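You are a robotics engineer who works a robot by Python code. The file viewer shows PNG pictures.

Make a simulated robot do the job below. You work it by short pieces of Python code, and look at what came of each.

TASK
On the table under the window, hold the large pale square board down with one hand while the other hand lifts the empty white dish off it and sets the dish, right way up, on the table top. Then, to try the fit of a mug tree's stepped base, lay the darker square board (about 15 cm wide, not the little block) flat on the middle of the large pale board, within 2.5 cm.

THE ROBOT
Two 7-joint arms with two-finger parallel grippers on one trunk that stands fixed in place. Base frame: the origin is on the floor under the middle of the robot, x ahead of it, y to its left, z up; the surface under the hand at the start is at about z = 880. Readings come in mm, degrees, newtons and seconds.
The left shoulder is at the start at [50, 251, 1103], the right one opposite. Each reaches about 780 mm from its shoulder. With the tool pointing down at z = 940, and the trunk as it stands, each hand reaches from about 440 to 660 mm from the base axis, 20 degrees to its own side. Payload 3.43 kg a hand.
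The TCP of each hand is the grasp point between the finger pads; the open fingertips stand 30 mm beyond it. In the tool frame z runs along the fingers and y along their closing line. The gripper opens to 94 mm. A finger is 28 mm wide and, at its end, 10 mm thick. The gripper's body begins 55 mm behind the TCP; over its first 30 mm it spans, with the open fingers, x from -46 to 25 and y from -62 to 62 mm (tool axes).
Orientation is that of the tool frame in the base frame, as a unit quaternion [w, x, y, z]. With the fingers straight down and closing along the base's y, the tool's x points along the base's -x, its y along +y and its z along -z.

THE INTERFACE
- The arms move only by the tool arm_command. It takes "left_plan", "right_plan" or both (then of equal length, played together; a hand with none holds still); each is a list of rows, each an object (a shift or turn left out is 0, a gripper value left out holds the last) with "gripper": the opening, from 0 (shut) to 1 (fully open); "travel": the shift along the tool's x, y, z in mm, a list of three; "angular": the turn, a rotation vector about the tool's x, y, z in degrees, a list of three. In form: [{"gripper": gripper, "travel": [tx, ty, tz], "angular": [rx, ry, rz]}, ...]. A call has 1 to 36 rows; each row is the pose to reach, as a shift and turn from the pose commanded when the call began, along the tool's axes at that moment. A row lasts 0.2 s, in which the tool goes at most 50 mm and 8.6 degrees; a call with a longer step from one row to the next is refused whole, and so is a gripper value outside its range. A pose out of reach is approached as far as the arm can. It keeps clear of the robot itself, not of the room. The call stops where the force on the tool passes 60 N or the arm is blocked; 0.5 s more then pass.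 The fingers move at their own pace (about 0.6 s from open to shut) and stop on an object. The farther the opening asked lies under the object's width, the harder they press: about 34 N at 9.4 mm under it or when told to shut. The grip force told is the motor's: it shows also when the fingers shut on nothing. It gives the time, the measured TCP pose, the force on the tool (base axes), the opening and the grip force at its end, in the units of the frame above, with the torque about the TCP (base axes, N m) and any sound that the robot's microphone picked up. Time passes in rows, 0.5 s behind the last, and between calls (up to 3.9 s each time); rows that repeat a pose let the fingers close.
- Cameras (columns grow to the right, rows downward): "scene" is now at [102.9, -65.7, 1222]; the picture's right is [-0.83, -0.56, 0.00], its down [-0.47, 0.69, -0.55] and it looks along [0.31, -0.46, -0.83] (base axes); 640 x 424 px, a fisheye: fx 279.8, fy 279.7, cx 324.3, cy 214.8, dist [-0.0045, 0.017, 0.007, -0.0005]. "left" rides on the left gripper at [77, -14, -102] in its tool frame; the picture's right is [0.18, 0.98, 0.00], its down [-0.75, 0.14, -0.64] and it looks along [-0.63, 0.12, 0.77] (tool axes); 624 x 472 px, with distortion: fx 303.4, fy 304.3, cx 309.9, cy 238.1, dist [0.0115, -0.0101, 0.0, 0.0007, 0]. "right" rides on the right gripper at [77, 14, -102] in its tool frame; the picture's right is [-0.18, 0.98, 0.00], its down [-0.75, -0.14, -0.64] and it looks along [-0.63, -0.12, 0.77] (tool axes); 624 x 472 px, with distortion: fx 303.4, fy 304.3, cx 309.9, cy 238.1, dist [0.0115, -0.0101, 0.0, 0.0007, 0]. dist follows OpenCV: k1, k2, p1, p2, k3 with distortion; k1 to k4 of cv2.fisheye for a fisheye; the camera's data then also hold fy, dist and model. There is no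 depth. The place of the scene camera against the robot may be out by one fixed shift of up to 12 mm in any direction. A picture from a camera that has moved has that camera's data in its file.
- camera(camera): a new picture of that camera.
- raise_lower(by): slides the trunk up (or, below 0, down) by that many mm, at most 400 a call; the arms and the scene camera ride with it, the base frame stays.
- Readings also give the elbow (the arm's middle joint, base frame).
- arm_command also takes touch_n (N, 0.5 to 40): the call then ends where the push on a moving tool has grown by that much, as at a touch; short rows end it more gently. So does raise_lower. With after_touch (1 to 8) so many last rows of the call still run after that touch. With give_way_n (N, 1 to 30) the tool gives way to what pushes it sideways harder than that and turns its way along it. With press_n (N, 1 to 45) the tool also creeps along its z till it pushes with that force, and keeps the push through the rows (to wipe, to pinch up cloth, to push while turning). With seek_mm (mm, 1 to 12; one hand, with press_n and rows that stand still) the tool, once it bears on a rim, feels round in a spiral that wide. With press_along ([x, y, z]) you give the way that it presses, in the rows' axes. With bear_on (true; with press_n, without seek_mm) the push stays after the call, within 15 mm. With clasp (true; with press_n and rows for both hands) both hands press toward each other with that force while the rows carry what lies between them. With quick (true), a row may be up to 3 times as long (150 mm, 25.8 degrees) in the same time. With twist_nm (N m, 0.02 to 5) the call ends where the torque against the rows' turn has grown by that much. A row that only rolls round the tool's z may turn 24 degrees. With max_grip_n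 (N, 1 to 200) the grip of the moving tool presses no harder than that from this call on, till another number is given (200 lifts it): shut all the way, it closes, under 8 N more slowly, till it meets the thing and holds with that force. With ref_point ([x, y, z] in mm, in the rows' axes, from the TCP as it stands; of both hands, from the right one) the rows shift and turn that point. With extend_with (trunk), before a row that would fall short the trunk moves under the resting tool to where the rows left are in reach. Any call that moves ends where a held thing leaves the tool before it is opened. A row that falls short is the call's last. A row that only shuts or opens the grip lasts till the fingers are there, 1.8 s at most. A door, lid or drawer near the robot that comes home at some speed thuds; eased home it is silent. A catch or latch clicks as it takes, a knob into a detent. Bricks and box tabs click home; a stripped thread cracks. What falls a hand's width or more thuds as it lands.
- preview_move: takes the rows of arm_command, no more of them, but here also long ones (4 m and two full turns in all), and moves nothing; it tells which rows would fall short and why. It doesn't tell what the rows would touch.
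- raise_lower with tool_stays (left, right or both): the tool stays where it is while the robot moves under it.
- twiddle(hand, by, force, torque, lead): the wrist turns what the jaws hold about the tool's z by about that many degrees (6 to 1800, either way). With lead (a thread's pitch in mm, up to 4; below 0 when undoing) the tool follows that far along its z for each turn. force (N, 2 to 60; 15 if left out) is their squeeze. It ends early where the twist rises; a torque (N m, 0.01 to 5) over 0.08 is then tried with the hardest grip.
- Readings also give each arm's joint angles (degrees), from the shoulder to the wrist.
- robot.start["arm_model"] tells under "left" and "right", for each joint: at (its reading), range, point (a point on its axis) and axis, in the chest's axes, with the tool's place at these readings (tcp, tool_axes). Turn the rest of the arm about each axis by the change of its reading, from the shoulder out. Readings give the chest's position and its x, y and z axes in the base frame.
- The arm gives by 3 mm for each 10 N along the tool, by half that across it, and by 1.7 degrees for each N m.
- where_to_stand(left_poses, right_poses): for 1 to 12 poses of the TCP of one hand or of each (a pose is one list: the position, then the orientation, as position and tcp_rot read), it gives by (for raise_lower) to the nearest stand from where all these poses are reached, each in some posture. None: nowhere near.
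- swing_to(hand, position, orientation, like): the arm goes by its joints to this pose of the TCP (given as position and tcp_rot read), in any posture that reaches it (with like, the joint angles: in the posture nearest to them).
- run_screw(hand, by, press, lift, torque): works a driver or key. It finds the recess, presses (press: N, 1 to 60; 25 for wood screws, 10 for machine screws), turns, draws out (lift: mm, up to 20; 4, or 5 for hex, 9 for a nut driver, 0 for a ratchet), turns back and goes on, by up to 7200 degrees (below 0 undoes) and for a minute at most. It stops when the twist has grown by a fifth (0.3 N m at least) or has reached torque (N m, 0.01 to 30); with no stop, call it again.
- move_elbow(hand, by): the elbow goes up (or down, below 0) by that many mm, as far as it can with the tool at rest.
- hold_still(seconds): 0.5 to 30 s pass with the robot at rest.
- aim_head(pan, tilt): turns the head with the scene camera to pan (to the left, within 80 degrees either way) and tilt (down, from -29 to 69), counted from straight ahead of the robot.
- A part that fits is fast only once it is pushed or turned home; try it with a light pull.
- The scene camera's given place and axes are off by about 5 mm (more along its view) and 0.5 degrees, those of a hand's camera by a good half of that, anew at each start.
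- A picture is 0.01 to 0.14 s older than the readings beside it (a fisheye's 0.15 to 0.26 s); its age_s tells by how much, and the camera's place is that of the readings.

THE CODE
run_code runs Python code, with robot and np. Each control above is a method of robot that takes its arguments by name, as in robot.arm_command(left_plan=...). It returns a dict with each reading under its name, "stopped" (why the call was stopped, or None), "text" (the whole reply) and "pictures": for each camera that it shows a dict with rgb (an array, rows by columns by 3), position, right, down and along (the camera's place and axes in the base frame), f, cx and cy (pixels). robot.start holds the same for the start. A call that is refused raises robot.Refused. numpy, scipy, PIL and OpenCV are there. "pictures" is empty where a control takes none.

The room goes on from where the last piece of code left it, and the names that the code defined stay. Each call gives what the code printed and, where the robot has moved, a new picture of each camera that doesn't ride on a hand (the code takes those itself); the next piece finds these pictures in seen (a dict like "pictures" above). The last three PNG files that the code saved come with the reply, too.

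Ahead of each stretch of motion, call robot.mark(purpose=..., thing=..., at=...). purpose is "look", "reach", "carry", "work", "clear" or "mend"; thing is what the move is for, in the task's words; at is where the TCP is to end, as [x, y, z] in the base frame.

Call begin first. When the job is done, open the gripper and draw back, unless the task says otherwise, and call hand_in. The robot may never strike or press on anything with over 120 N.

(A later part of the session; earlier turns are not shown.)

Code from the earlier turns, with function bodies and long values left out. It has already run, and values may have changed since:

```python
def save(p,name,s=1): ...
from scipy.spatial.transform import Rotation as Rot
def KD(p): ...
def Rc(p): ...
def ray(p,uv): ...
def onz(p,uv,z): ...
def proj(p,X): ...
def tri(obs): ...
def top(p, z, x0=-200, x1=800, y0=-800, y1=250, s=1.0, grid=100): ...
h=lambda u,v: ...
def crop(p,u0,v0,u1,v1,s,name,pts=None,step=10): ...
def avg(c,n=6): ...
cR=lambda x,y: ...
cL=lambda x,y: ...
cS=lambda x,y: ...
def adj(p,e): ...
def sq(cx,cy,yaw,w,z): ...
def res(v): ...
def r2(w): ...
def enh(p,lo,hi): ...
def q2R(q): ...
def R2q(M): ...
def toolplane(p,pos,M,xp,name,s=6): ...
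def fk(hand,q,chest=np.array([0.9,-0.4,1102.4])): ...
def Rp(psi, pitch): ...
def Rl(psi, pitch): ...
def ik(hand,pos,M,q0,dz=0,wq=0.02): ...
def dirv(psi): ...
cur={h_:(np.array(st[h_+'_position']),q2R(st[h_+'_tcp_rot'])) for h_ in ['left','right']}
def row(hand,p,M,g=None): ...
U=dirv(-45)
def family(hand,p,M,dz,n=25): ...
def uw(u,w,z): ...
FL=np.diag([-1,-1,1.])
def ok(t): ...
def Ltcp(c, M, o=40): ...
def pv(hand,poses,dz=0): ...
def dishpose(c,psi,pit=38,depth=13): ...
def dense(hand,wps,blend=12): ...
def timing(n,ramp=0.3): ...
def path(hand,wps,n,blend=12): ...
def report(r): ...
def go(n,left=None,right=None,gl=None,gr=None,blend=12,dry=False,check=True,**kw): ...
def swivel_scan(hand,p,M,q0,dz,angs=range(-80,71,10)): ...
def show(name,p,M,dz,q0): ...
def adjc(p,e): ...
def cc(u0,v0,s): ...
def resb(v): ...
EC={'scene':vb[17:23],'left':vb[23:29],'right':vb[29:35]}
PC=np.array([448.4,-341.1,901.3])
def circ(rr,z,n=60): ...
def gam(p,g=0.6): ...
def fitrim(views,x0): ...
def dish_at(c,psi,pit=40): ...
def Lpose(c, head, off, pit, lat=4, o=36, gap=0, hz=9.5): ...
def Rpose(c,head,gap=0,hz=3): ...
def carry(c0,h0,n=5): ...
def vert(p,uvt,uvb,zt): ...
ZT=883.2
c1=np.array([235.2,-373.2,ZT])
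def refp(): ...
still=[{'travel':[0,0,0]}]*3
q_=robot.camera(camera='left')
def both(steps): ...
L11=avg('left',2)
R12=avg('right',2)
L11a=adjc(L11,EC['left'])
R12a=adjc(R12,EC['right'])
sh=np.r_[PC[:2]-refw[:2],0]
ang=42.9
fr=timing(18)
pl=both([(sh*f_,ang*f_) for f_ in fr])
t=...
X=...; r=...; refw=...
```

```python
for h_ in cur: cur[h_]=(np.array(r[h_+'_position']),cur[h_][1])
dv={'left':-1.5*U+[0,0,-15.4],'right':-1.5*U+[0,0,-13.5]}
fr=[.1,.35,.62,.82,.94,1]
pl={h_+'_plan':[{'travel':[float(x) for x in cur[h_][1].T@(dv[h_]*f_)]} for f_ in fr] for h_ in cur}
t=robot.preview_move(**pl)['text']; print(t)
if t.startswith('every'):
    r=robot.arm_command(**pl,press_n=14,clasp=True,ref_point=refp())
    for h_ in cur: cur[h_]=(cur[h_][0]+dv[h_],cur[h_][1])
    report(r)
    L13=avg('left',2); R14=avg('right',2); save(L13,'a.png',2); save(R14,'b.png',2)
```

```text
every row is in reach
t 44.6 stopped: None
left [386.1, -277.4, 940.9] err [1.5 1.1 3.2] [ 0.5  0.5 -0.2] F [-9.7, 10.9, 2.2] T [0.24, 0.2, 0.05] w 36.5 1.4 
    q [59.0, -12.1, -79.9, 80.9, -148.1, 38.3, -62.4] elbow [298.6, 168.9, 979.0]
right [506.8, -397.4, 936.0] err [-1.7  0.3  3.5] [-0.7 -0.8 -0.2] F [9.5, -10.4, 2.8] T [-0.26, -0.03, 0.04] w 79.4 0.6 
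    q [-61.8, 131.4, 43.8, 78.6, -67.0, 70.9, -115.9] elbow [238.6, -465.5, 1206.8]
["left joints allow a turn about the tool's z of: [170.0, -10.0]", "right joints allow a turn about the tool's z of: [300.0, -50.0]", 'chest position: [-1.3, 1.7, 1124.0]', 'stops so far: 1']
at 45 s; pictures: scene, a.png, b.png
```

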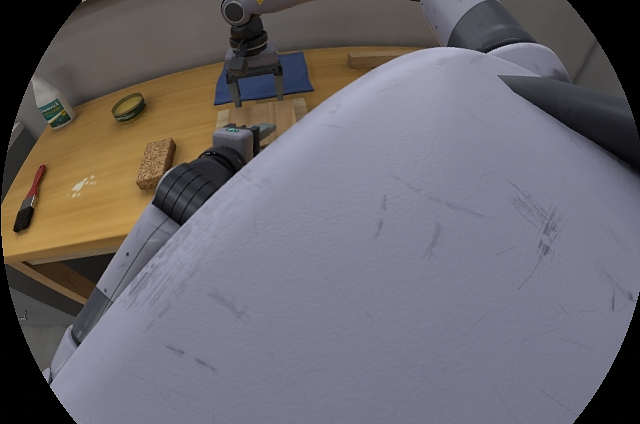

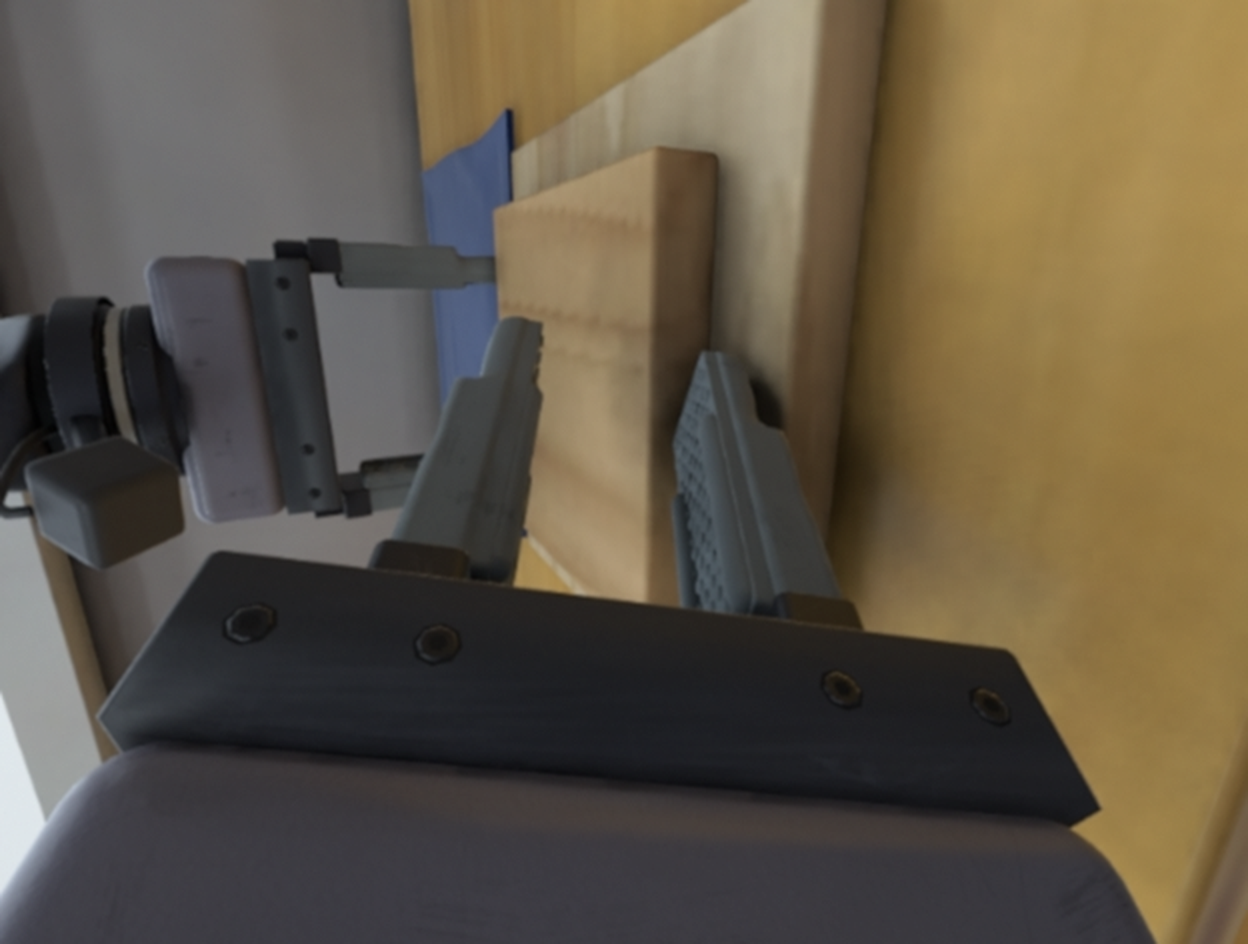

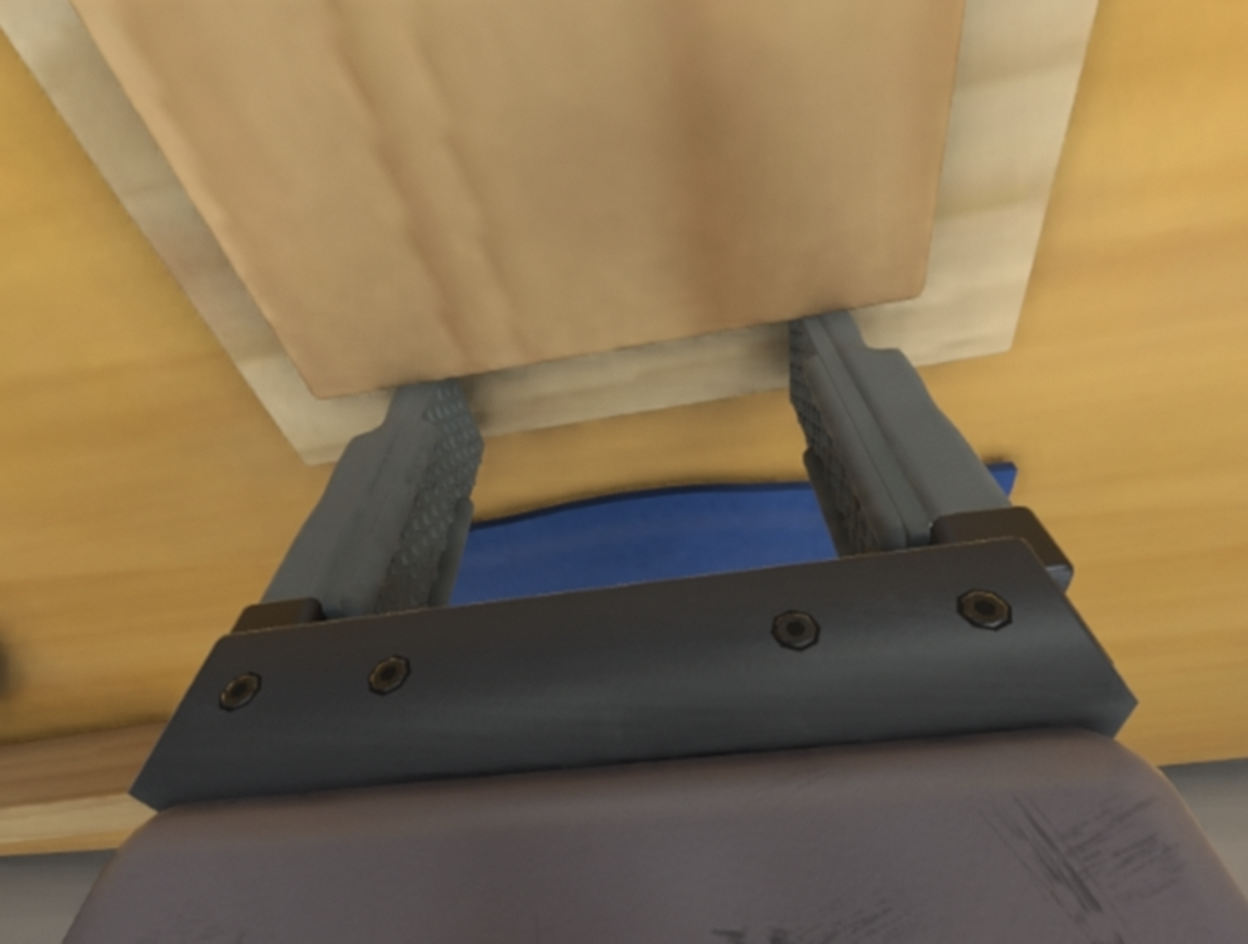

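```python
for h_ in cur: cur[h_]=(np.array(r[h_+'_position']),cur[h_][1])
pl_,Ml=cur['left']; pr_,Mr=cur['right']
Ls=[(-2,1,0),(-7,3,0),(-15,7,0),(-22,22,3),(-26,45,12),(-28,68,28),(-28,85,46),(-28,95,62),(-28,99,72),(-28,100,75)]
Rs=[(1.5,1),(5.5,3),(12,7),(16,22),(16,48),(12,76),(5,100),(-3,116),(-8,123),(-10,125)]
tt=[0,0,0,.05,.2,.45,.7,.88,.97,1]
lp=[row('left',pl_+a_*U+[0,y_,z_],Ml@Rot.from_rotvec(k*Rot.from_matrix(Ml.T@Rp(-72,38)@FL).as_rotvec()).as_matrix(),94 if i>=5 else None) for i,((a_,z_,y_),k) in enumerate(zip(Ls,tt))]
rp=[row('right',pr_+a_*U+[0,0,z_],Mr,94 if i>=4 else None) for i,(a_,z_) in enumerate(Rs)]
t=robot.preview_move(left_plan=lp,right_plan=rp)['text']; print(t)
if t.startswith('every'):
    robot.mark(purpose='clear',thing='darker square board',at=[float(x) for x in pr_-10*U+[0,0,125]])
    r=robot.arm_command(left_plan=lp,right_plan=rp)
    for h_ in cur: cur[h_]=(np.array(r[h_+'_position']),q2R(r[h_+'_tcp_rot']))
    report(r)
    L14=avg('left',3); R15=avg('right',3); S15=avg('scene',3); save(L14,'a.png',2); save(R15,'b.png',2); save(S15,'c.png',2)
```

```text
every row is in reach
t 47.1 stopped: None
left [369.5, -185.3, 1039.6] err [0. 0. 0.] [0. 0. 0.] F [0.3, 0.1, -0.4] T [-0.02, -0.01, -0.01] w 93.7 0.1 
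    q [74.5, -1.3, -70.4, 101.1, -124.1, 64.5, -64.1] elbow [337.2, 225.2, 1049.5]
right [498.0, -385.5, 1057.0] err [0. 0. 0.] [0. 0. 0.] F [0.3, -0.2, 1.2] T [0.01, 0.01, 0.04] w 94.2 0.1 
    q [-46.4, 134.5, 41.9, 76.8, -58.7, 84.5, -117.6] elbow [217.0, -453.4, 1265.1]
["left joints allow a turn about the tool's z of: [210.0, -110.0]", "right joints allow a turn about the tool's z of: [300.0, -50.0]", 'chest position: [-0.8, 1.4, 1123.9]', 'stops so far: 1']
at 47 s; pictures: scene, a.png, b.png, c.png
```

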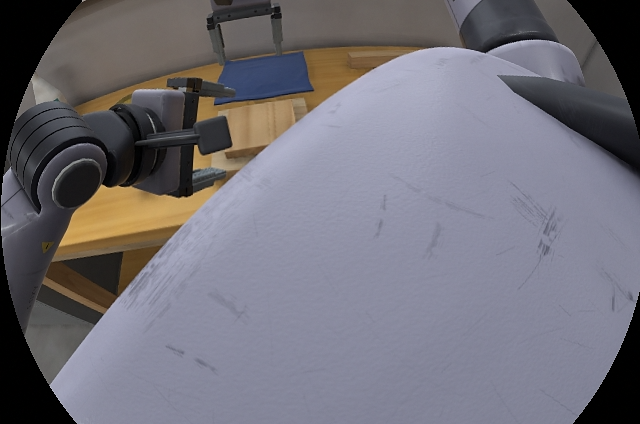

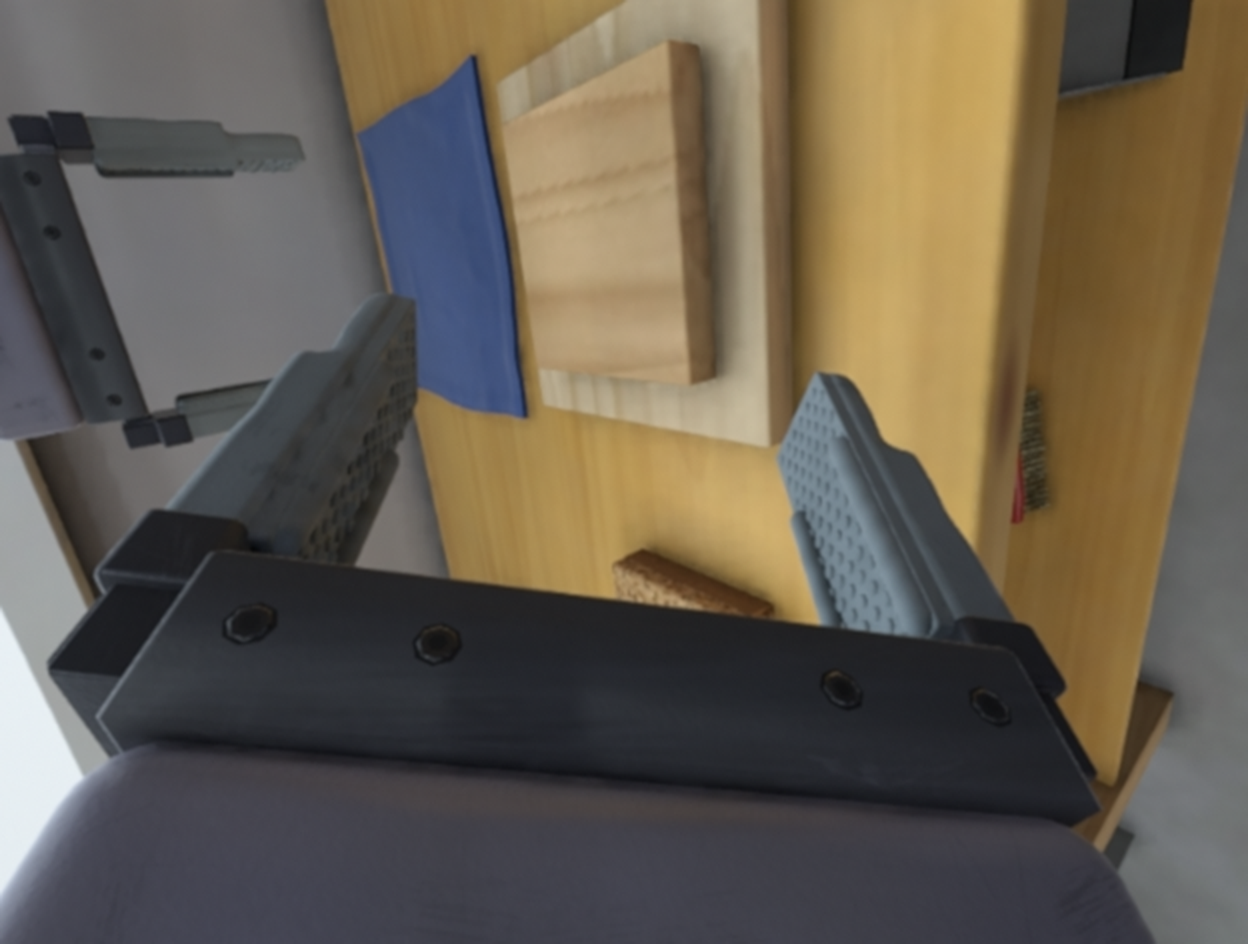

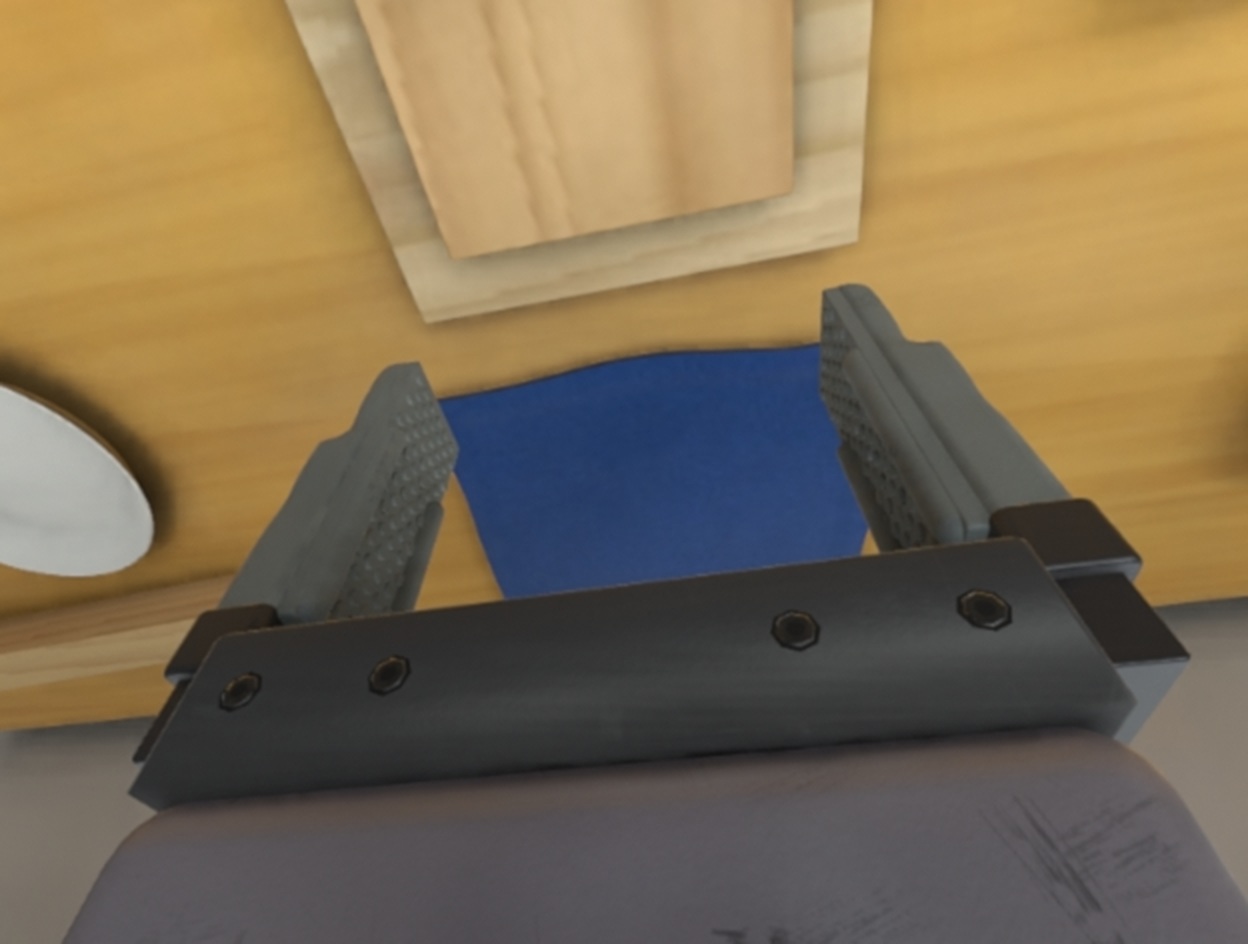

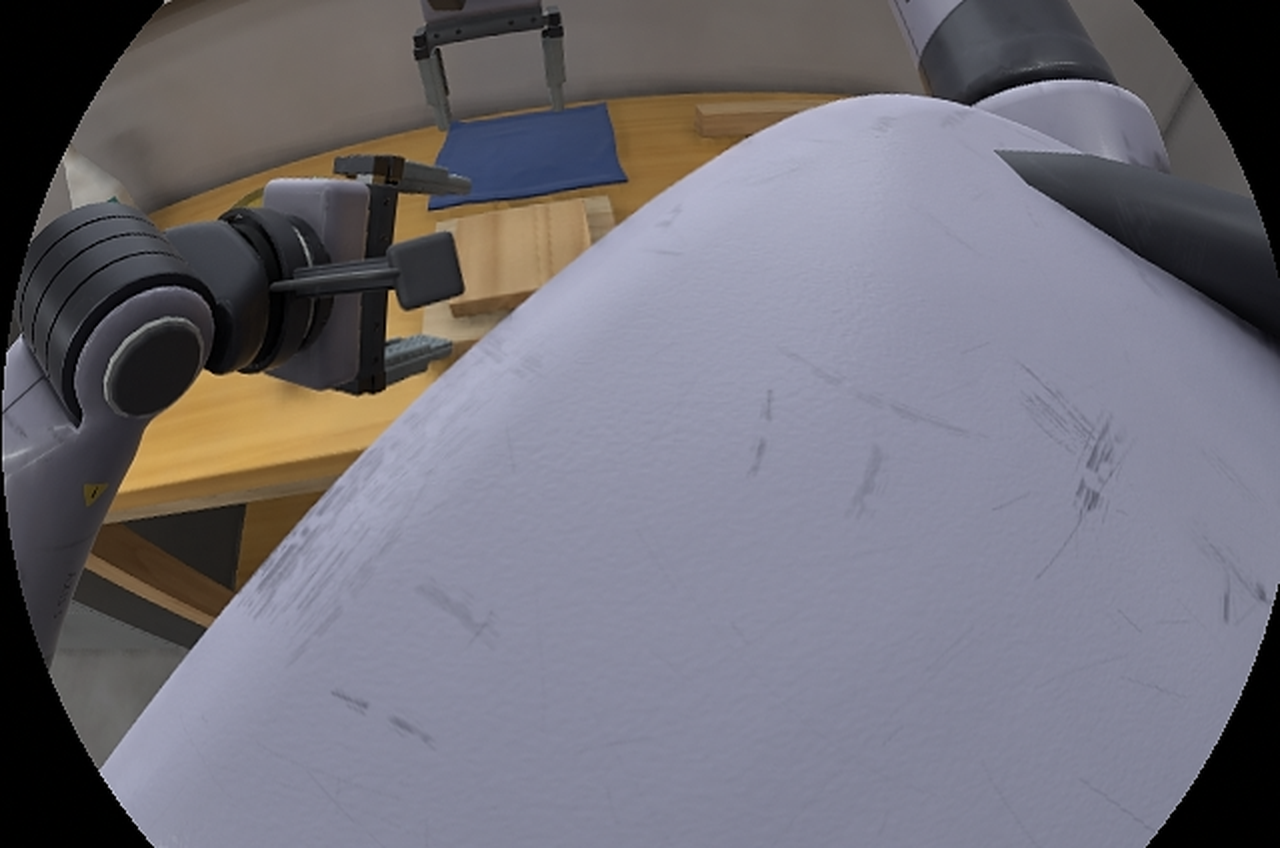

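```python
Ra,La=adjc(R15,EC['right']),adjc(L14,EC['left'])
def cen(A):
    d=A[1]-A[0]; return (A[0]+A[1])[:2]/2+np.array([-d[1],d[0]])/2,round(float(np.degrees(np.arctan2(d[1],d[0]))),1),round(float(np.linalg.norm(d)),1)
print('right cam: pale',cen(onz(Ra,[h(425,323),h(858,241)],900.5)),'dark',cen(onz(Ra,[h(452,259),h(793,192)],918)))
A=onz(La,[h(497,83),h(770,446)],900.5); B=onz(La,[h(503,124),h(691,385)],918)
print('left cam: pale',A.mean(0),'dark',B.mean(0))
```

```text
right cam: pale (array([ 451.8, -339.1]), 44.9, 193.1) dark (array([ 451. , -338.4]), 44.6, 133.9)
left cam: pale [ 450.1 -343.5  900.5] dark [ 450.2 -343.8  918. ]
at 47 s; pictures: none, as the robot has not moved
```

Request:
hand_in()

```text
Handed in.
```

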